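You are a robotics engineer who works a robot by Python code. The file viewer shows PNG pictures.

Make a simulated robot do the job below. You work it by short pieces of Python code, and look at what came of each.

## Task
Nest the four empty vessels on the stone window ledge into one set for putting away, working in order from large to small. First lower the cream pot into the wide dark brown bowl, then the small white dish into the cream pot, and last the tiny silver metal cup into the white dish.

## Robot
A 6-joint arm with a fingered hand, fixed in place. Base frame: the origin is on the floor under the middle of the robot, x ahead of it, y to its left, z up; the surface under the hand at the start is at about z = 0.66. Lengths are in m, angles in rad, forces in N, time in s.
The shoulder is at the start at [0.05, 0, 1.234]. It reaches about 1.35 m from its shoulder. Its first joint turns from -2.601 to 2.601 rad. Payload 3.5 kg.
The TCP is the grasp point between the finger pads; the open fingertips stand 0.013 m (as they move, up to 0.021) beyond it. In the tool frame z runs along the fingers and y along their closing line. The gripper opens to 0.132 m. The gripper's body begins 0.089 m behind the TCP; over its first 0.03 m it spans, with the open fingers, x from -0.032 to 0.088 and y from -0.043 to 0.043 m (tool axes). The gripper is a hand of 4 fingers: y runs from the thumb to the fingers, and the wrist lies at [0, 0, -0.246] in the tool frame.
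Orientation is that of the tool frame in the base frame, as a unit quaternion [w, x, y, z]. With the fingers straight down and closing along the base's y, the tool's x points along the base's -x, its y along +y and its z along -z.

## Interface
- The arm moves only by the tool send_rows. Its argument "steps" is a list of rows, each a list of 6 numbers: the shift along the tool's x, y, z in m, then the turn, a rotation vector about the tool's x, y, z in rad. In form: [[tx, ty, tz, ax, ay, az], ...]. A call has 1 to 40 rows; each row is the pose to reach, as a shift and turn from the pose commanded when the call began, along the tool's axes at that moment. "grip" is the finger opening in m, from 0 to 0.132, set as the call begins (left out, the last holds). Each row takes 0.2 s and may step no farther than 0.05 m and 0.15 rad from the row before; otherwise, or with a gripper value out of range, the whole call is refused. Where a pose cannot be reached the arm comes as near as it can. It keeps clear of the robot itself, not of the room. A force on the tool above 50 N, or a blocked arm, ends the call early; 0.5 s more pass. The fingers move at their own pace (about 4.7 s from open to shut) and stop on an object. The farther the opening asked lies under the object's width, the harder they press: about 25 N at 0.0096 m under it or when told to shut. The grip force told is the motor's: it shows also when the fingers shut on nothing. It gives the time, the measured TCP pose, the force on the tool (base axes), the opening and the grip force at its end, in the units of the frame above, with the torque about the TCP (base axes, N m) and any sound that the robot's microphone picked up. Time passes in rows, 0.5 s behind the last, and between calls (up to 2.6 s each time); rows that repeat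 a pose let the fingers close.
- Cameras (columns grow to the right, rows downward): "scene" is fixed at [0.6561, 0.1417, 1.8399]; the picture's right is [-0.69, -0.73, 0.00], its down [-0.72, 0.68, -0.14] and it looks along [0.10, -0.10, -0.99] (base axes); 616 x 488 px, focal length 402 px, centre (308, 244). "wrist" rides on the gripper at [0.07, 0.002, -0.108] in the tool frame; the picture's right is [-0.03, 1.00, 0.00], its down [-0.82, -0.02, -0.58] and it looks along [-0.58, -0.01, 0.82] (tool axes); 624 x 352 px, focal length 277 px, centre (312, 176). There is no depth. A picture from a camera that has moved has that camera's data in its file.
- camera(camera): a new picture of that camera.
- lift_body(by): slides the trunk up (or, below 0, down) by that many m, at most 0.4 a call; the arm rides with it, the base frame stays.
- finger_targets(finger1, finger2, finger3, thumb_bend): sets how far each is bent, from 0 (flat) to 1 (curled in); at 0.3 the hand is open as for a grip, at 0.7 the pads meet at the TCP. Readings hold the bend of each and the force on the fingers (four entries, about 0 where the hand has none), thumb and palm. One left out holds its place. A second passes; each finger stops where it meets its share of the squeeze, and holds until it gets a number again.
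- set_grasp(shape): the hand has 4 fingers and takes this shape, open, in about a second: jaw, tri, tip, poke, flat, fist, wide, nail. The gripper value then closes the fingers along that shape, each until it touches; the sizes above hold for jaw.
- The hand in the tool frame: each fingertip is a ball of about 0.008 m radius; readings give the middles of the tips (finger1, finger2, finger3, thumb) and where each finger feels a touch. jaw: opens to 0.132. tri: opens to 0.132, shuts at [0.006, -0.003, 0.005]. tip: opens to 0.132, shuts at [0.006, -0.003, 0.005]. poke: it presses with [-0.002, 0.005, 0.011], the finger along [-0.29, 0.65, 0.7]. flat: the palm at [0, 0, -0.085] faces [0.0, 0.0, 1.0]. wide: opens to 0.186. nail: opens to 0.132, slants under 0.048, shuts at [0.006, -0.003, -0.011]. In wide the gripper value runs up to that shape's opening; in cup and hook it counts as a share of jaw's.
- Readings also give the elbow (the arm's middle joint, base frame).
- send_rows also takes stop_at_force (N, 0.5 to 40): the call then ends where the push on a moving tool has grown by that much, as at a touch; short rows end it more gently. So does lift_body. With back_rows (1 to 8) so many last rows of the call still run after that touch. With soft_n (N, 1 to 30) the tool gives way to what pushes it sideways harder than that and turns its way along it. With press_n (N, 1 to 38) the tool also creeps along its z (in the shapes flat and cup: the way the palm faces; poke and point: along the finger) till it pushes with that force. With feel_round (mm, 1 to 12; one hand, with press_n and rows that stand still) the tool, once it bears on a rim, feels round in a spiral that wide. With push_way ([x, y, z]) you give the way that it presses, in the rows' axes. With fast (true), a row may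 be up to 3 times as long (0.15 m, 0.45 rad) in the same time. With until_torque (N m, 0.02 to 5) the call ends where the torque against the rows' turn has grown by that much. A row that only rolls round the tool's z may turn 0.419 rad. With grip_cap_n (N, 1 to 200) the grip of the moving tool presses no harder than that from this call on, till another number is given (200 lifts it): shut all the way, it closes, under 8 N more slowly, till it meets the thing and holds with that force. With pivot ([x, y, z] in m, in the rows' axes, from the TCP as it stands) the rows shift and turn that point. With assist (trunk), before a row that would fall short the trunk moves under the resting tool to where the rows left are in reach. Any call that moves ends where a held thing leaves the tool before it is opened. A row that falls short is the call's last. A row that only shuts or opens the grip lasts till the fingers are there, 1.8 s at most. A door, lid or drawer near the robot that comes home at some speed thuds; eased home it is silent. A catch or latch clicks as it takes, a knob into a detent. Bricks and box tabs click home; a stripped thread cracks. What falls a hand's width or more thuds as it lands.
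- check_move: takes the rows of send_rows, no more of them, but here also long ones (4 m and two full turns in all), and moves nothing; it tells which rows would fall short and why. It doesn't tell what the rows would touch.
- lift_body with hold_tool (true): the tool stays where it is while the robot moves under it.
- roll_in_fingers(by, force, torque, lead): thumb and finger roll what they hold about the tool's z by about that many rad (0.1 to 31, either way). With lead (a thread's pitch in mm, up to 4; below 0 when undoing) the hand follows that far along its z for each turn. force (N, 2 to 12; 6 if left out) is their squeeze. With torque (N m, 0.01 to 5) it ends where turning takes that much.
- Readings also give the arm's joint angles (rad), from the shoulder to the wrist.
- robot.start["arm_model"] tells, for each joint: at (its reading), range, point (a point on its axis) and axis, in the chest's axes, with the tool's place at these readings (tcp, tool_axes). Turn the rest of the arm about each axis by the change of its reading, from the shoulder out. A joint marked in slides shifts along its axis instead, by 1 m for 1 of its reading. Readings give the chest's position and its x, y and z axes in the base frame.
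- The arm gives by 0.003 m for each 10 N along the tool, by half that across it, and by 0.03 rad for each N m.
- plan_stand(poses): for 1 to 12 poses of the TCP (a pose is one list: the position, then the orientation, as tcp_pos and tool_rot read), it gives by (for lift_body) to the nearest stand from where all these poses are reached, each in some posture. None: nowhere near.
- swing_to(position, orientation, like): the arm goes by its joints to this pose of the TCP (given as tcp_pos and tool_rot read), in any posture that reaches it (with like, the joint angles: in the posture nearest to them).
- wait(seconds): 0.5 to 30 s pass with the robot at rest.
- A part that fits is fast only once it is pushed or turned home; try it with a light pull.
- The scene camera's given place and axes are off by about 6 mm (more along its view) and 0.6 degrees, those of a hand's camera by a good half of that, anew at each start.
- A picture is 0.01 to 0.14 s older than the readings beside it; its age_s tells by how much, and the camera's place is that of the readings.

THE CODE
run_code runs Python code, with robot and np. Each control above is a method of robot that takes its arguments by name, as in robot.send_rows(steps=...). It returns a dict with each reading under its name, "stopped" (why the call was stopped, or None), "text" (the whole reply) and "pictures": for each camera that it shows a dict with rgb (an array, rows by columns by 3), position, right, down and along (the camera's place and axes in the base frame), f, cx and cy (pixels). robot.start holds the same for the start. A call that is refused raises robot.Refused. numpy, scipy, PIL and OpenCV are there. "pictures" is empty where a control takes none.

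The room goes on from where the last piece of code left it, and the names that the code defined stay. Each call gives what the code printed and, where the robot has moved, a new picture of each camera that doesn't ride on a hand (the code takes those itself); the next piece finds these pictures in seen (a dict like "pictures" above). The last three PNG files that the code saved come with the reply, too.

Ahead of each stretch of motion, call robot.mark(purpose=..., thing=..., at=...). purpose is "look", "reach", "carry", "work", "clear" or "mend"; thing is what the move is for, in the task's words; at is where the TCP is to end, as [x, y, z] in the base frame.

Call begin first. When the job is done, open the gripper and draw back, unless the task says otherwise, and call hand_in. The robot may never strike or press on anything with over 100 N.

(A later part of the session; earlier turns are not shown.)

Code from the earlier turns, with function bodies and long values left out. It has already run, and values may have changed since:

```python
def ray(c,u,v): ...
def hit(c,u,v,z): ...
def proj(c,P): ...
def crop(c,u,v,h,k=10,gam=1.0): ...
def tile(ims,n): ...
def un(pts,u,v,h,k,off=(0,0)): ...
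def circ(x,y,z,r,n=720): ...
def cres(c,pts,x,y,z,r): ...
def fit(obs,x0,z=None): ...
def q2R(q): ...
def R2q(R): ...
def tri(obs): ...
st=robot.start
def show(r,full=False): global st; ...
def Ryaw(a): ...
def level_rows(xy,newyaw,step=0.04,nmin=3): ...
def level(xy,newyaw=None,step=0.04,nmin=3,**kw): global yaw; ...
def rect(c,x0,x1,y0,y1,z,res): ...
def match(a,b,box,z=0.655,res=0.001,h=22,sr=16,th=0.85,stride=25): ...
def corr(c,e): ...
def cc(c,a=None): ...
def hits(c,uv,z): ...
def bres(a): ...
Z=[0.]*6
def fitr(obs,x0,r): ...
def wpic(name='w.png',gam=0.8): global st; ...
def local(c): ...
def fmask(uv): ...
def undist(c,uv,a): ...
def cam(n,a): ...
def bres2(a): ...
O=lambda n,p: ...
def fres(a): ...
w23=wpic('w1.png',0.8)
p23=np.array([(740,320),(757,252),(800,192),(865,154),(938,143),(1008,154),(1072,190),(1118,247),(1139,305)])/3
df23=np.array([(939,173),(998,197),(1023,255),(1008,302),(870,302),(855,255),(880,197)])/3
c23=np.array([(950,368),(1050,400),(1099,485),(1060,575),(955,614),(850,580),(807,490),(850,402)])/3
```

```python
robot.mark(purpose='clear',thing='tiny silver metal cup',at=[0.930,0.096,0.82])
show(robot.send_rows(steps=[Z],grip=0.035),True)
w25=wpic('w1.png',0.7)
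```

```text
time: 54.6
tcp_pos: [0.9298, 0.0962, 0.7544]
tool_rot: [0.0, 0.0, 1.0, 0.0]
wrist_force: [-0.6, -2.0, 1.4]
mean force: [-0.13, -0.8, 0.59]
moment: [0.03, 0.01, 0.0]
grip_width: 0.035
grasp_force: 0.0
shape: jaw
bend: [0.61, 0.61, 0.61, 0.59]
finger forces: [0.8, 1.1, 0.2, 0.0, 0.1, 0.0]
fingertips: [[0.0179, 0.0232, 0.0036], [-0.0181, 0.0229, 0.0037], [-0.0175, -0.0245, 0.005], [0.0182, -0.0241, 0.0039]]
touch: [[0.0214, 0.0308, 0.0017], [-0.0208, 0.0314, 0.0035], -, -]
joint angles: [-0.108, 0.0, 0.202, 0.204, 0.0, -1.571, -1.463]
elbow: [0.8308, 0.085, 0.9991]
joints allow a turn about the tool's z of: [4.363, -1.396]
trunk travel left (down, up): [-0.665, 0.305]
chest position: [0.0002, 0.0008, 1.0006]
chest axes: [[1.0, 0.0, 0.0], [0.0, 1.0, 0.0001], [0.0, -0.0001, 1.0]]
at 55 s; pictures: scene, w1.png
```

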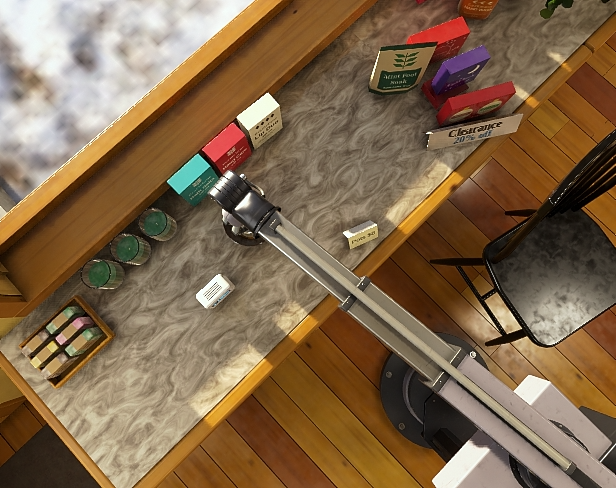

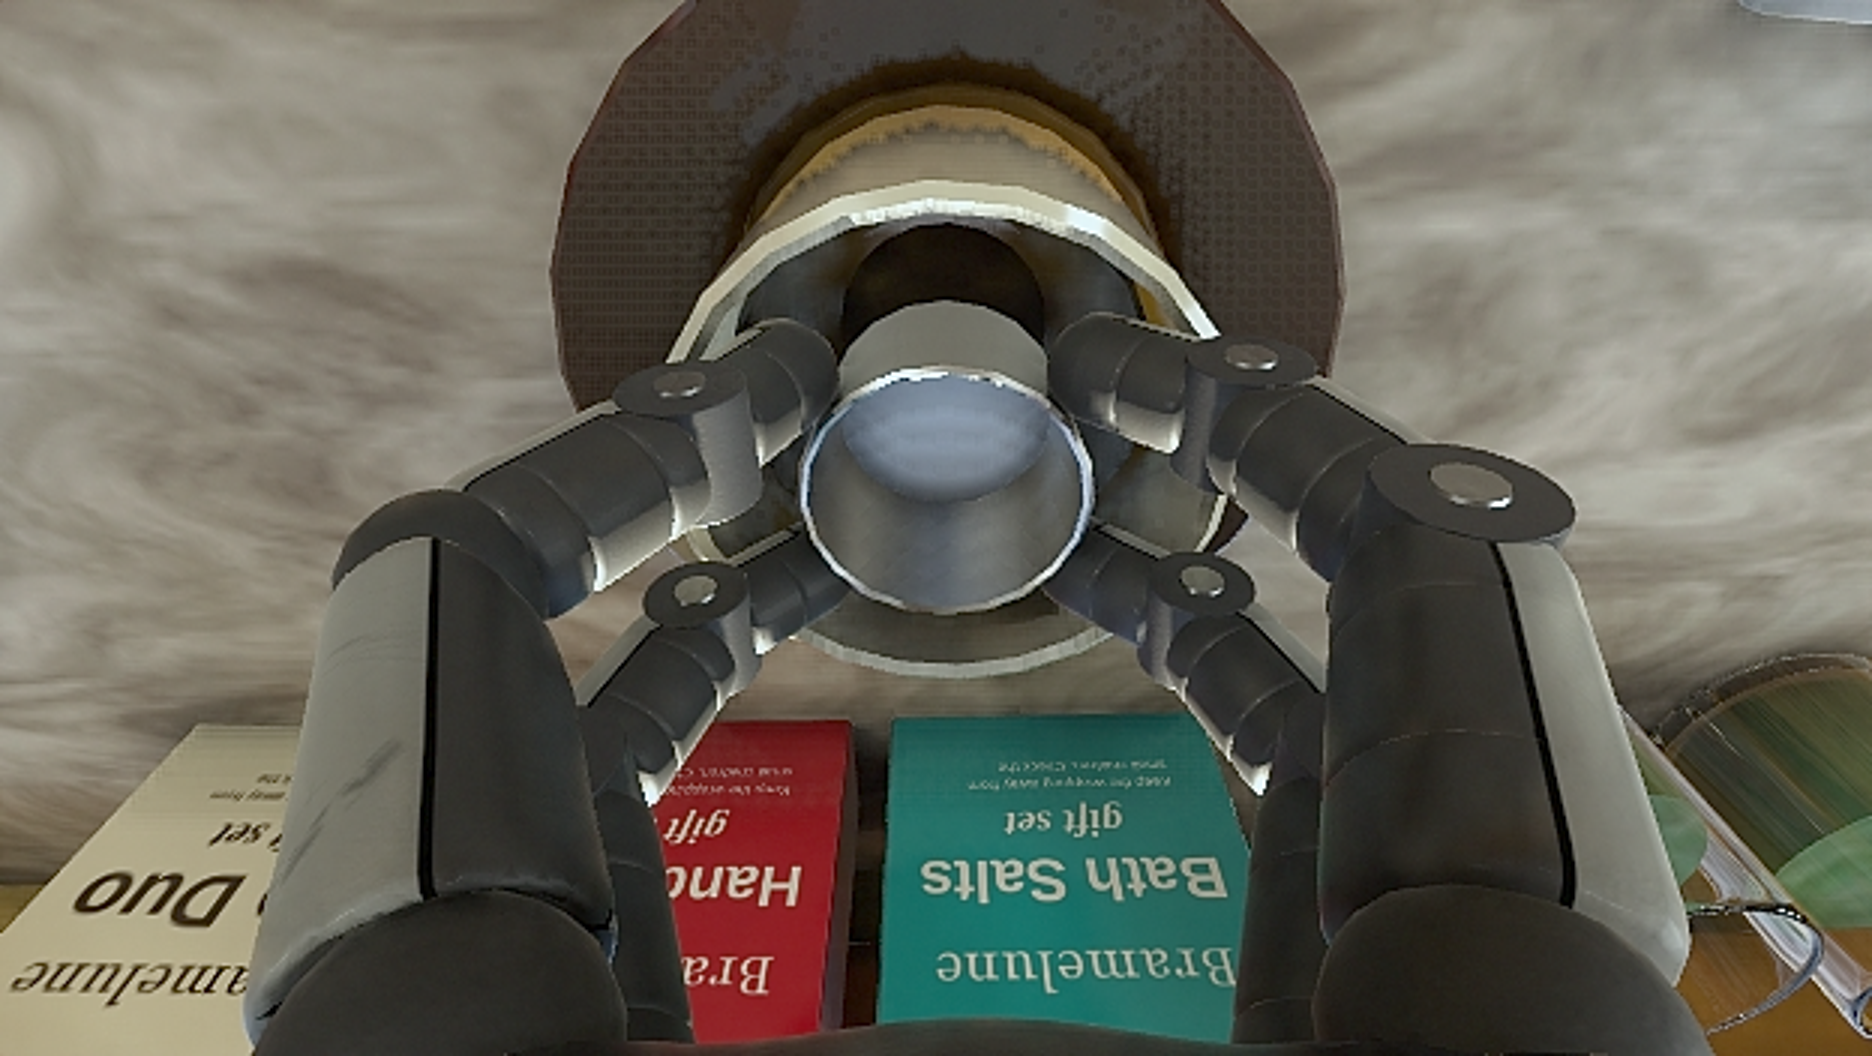

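```python
w26=wpic('w1.png',0.7); print(robot.camera(camera='wrist')['text'])
```

```text
taken
at 55 s; pictures: w1.png
```

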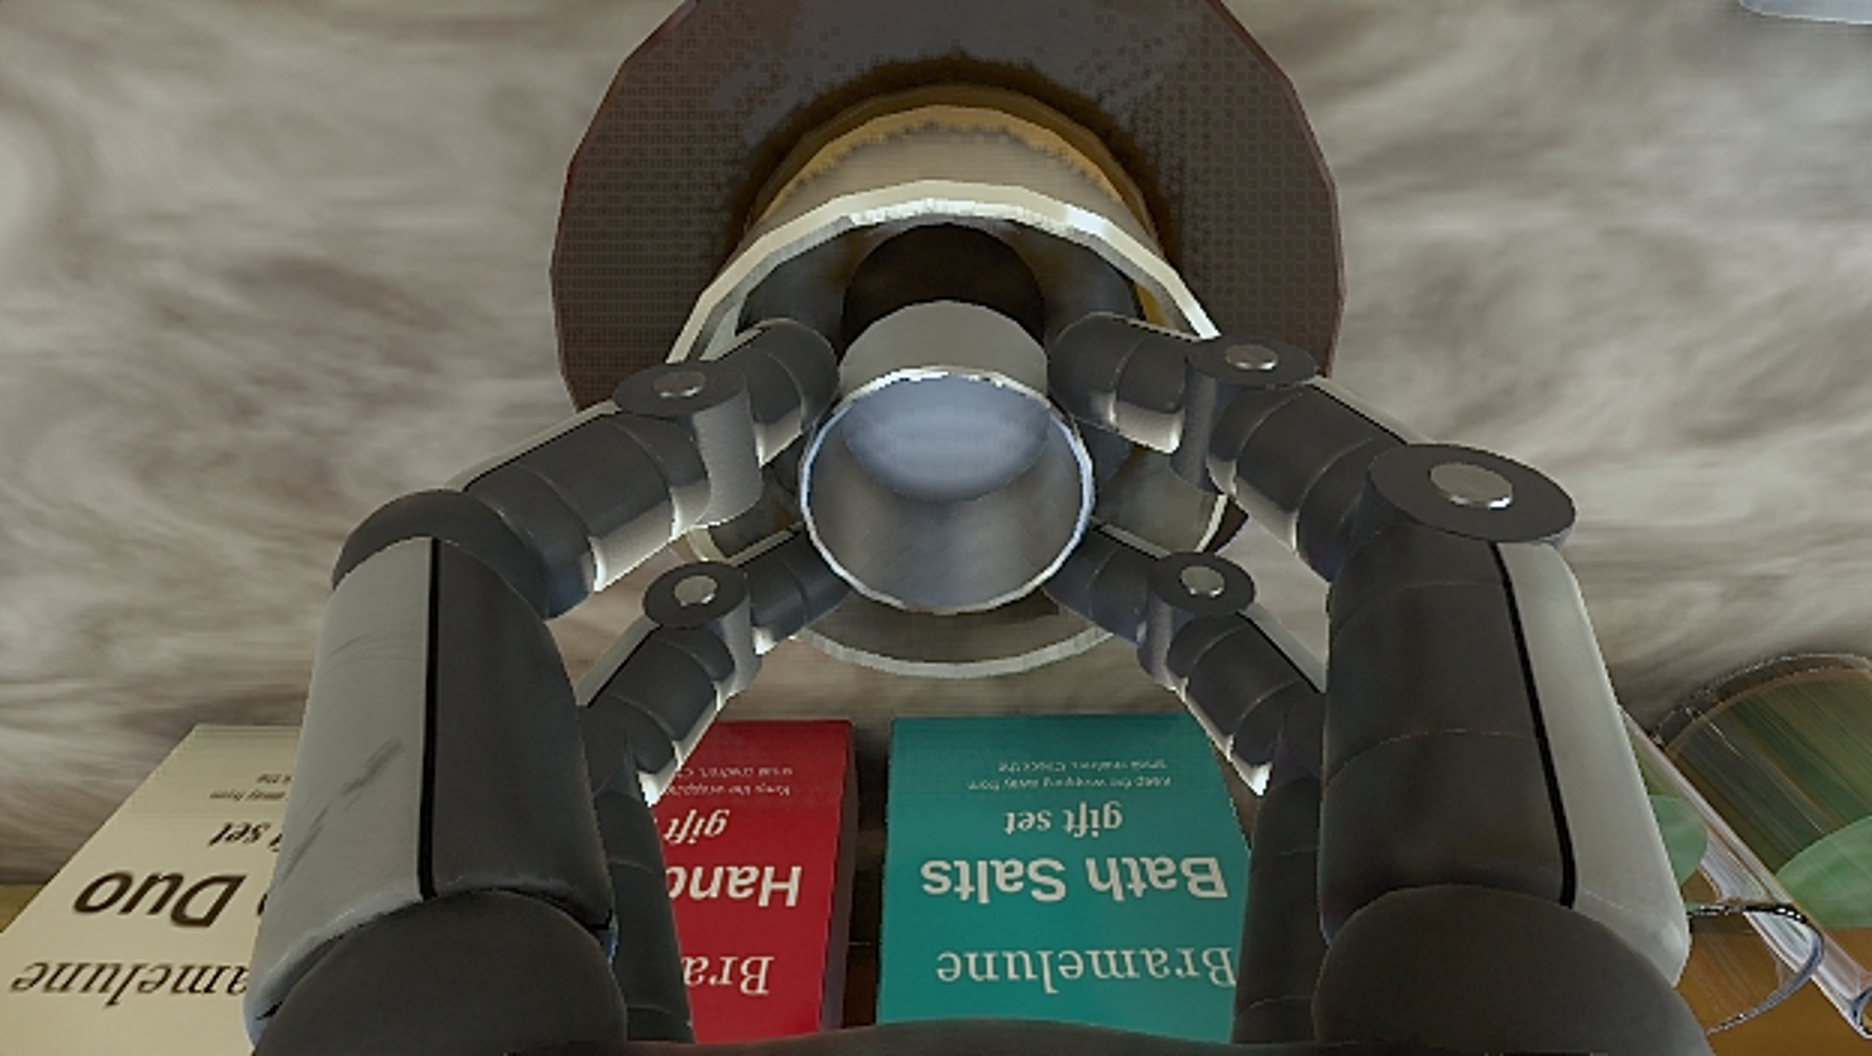

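```python
show(robot.send_rows(steps=[Z],grip=0.041),True)
w27=wpic('w1.png',0.7)
```

```text
time: 55.5
tcp_pos: [0.9298, 0.096, 0.7547]
tool_rot: [0.0, 0.0, 1.0, 0.001]
wrist_force: [0.2, -2.9, 3.8]
mean force: [0.16, -1.9, 2.11]
moment: [0.01, -0.01, 0.03]
grip_width: 0.0385
grasp_force: 0.1
shape: jaw
bend: [0.59, 0.59, 0.6, 0.58]
finger forces: [2.7, 3.5, 2.4, 0.0, 2.1, 0.0]
fingertips: [[0.0182, 0.0265, 0.0036], [-0.0182, 0.0264, 0.0039], [-0.0182, -0.0237, 0.0042], [0.0177, -0.0247, 0.0038]]
touch: [[0.0231, 0.0363, 0.0034], [-0.0223, 0.0365, 0.0037], [-0.0221, -0.0341, 0.0047], [0.0232, -0.0333, 0.0049]]
joint angles: [-0.108, 0.0, 0.202, 0.204, 0.0, -1.571, -1.463]
elbow: [0.8308, 0.085, 0.9991]
joints allow a turn about the tool's z of: [4.363, -1.396]
trunk travel left (down, up): [-0.665, 0.305]
chest position: [-0.0001, 0.0008, 1.0006]
chest axes: [[1.0, 0.0, 0.0004], [0.0, 1.0, 0.0002], [-0.0004, -0.0002, 1.0]]
at 55 s; pictures: scene, w1.png
```

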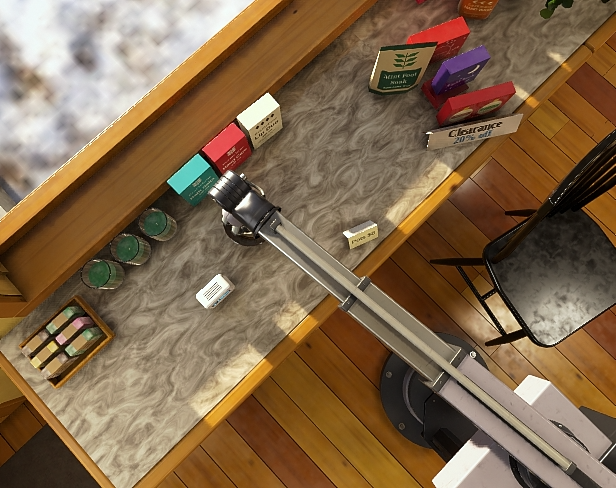

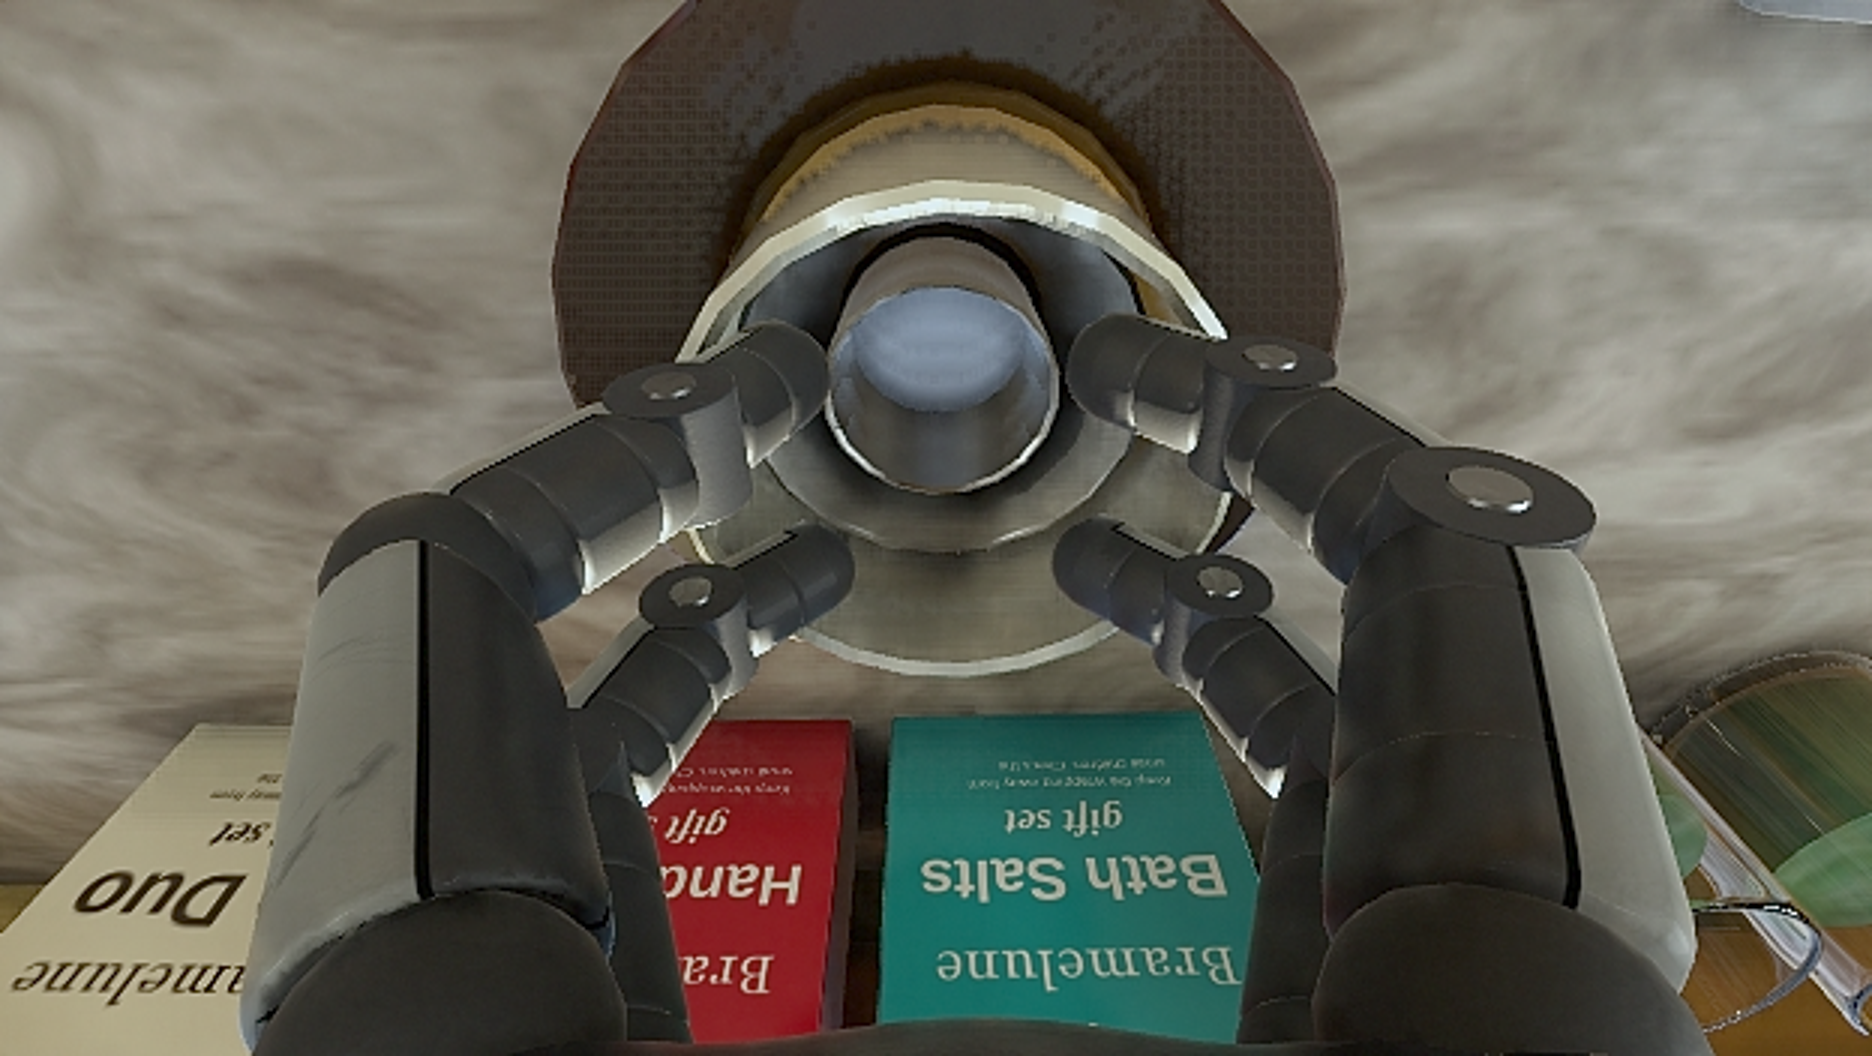

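```python
robot.mark(purpose='clear',thing='tiny silver metal cup',at=[0.82,-0.04,0.88])
show(robot.send_rows(steps=[Z],grip=0.028))
show(robot.lift_body(by=0.125))
w28=wpic('w1.png',0.7)
level([0.82,-0.04],step=0.03,grip=0.10)
w29=wpic('w2.png',0.7)
```

```text
{'time': 56.4, 'stopped': None, 'tcp_pos': [0.9299, 0.0967, 0.7543], 'tool_rot': [0.0, 0.0, 1.0, 0.0], 'wrist_force': [-0.6, 1.1, 0.6], 'moment': [-0.02, 0.02, -0.06], 'grip_width': 0.028, 'grasp_force': 0.1, 'finger forces': [0.0, 0.0, 0.0, 0.1, 0.0, 0.0]}
{'time': 58.3, 'stopped': None, 'tcp_pos': [0.931, 0.0957, 0.8788], 'tool_rot': [0.0, 0.0, 1.0, 0.0], 'wrist_force': [0.8, -0.6, -0.5], 'moment': [0.0, 0.02, 0.01], 'grip_width': 0.0273, 'grasp_force': 0.0, 'finger forces': [0.1, 0.1, 0.0, 0.0, 0.1, 0.0]}
{'time': 60.7, 'stopped': None, 'tcp_pos': [0.8204, -0.0399, 0.8787], 'tool_rot': [0.0, 0.0, 1.0, 0.0], 'wrist_force': [0.6, -0.8, -0.4], 'moment': [0.01, -0.02, -0.02], 'grip_width': 0.0991, 'grasp_force': 0.0, 'finger forces': [0.0, 0.0, 0.0, 0.0, 0.0, 0.0]}
at 61 s; pictures: scene, w1.png, w2.png
```

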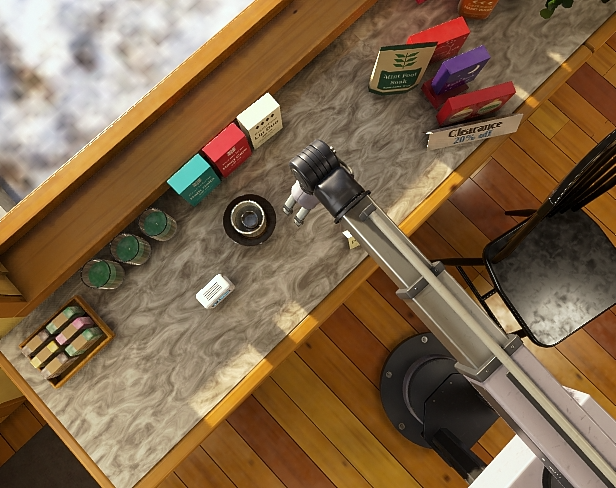

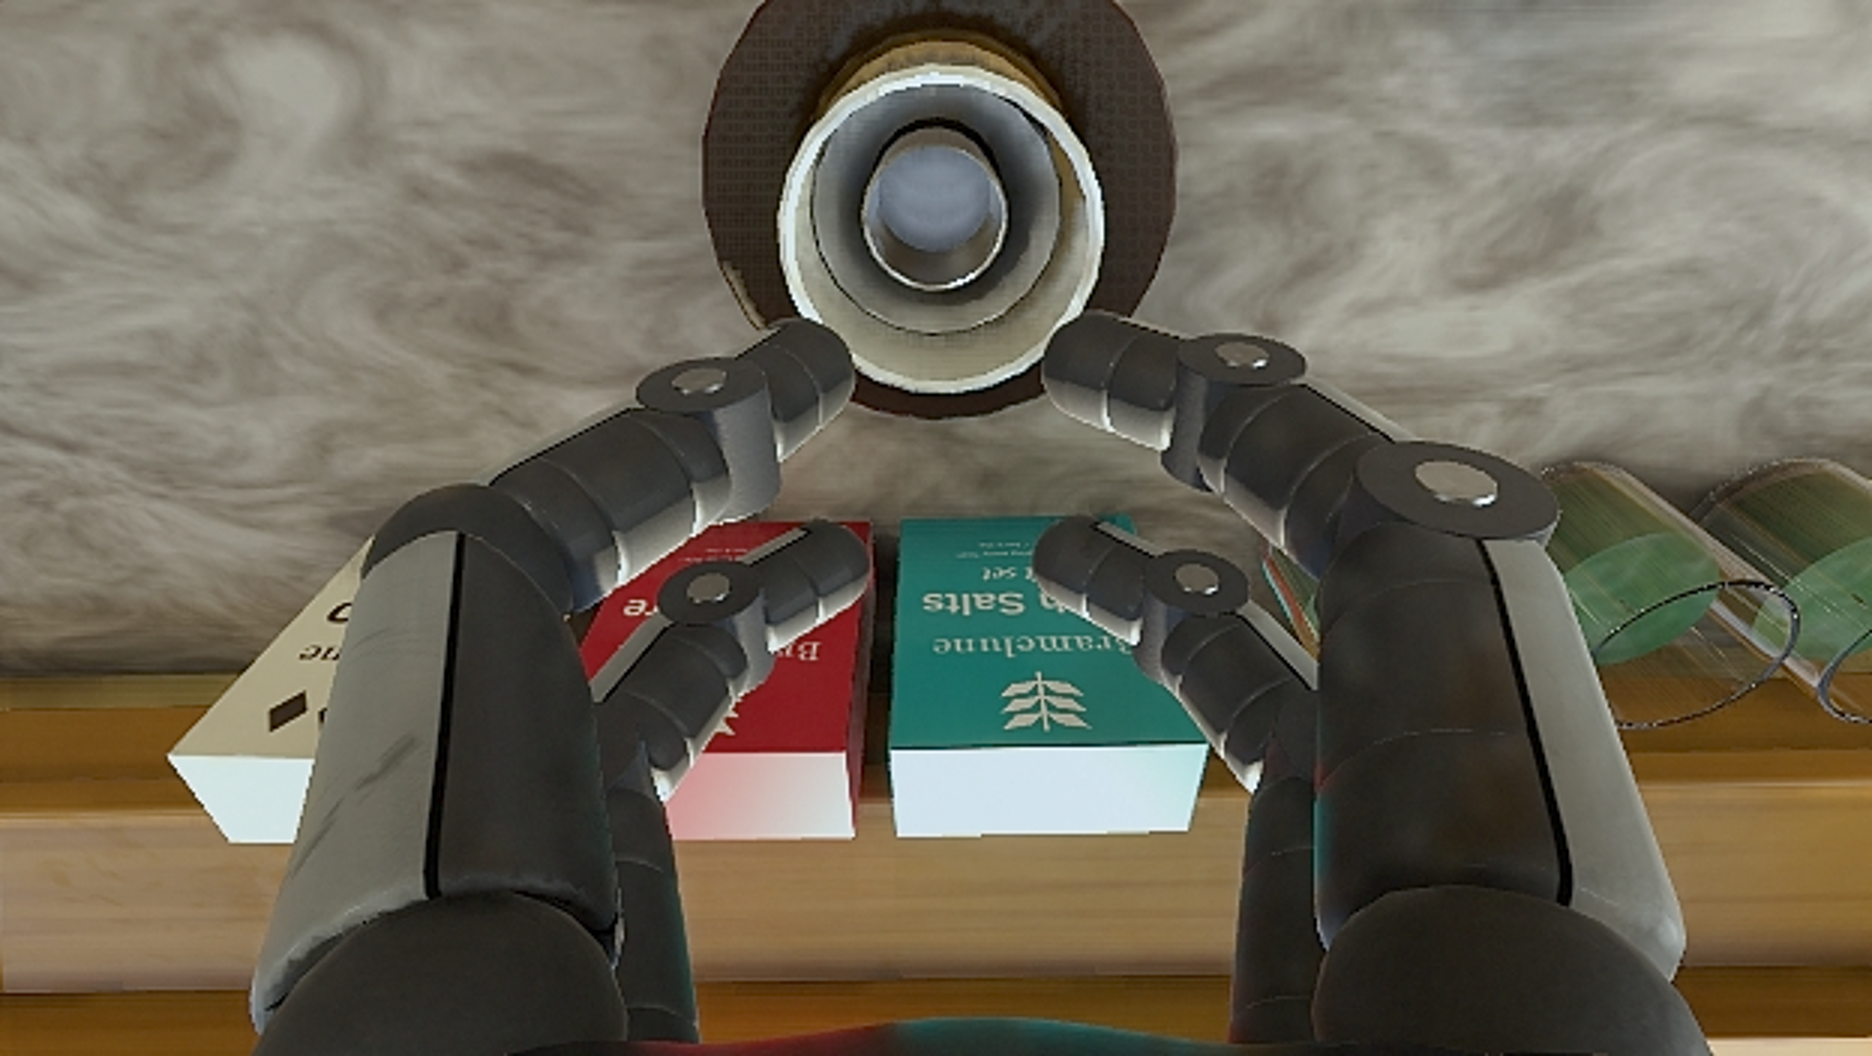

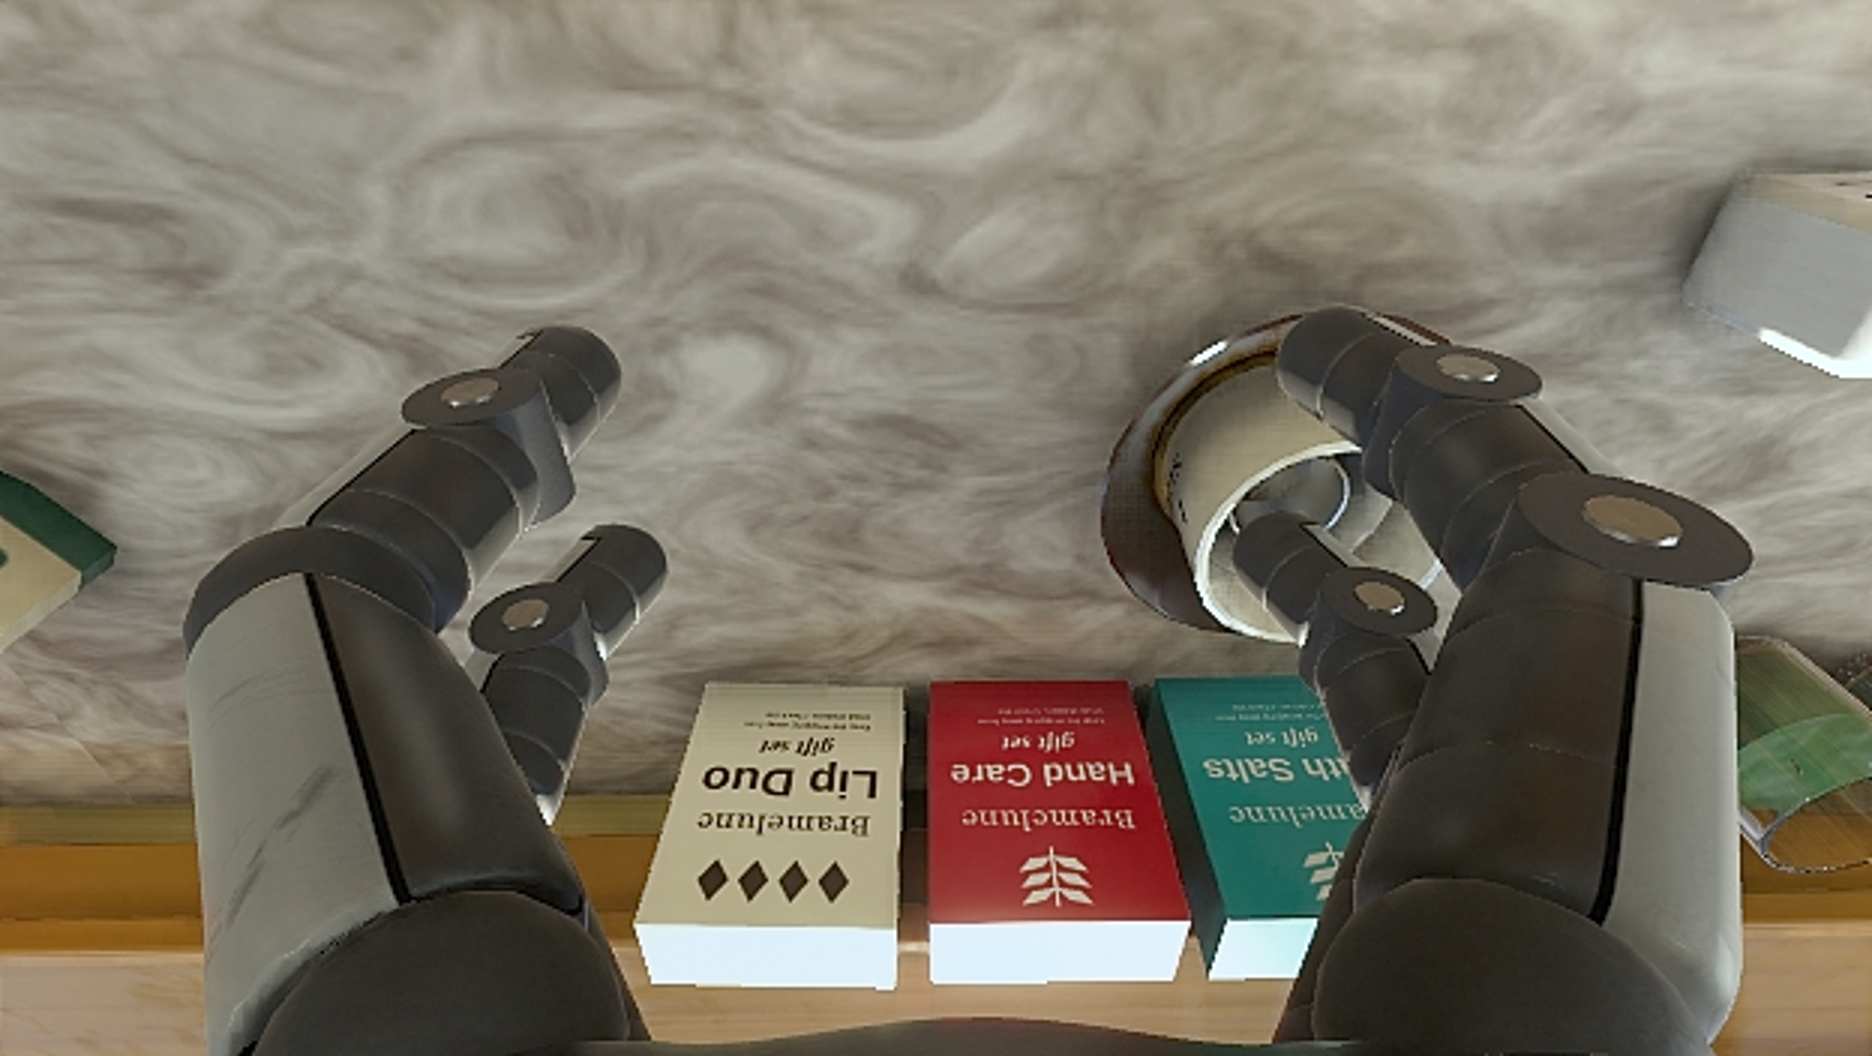

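Request:
hand_in()

```text
Handed in.
```

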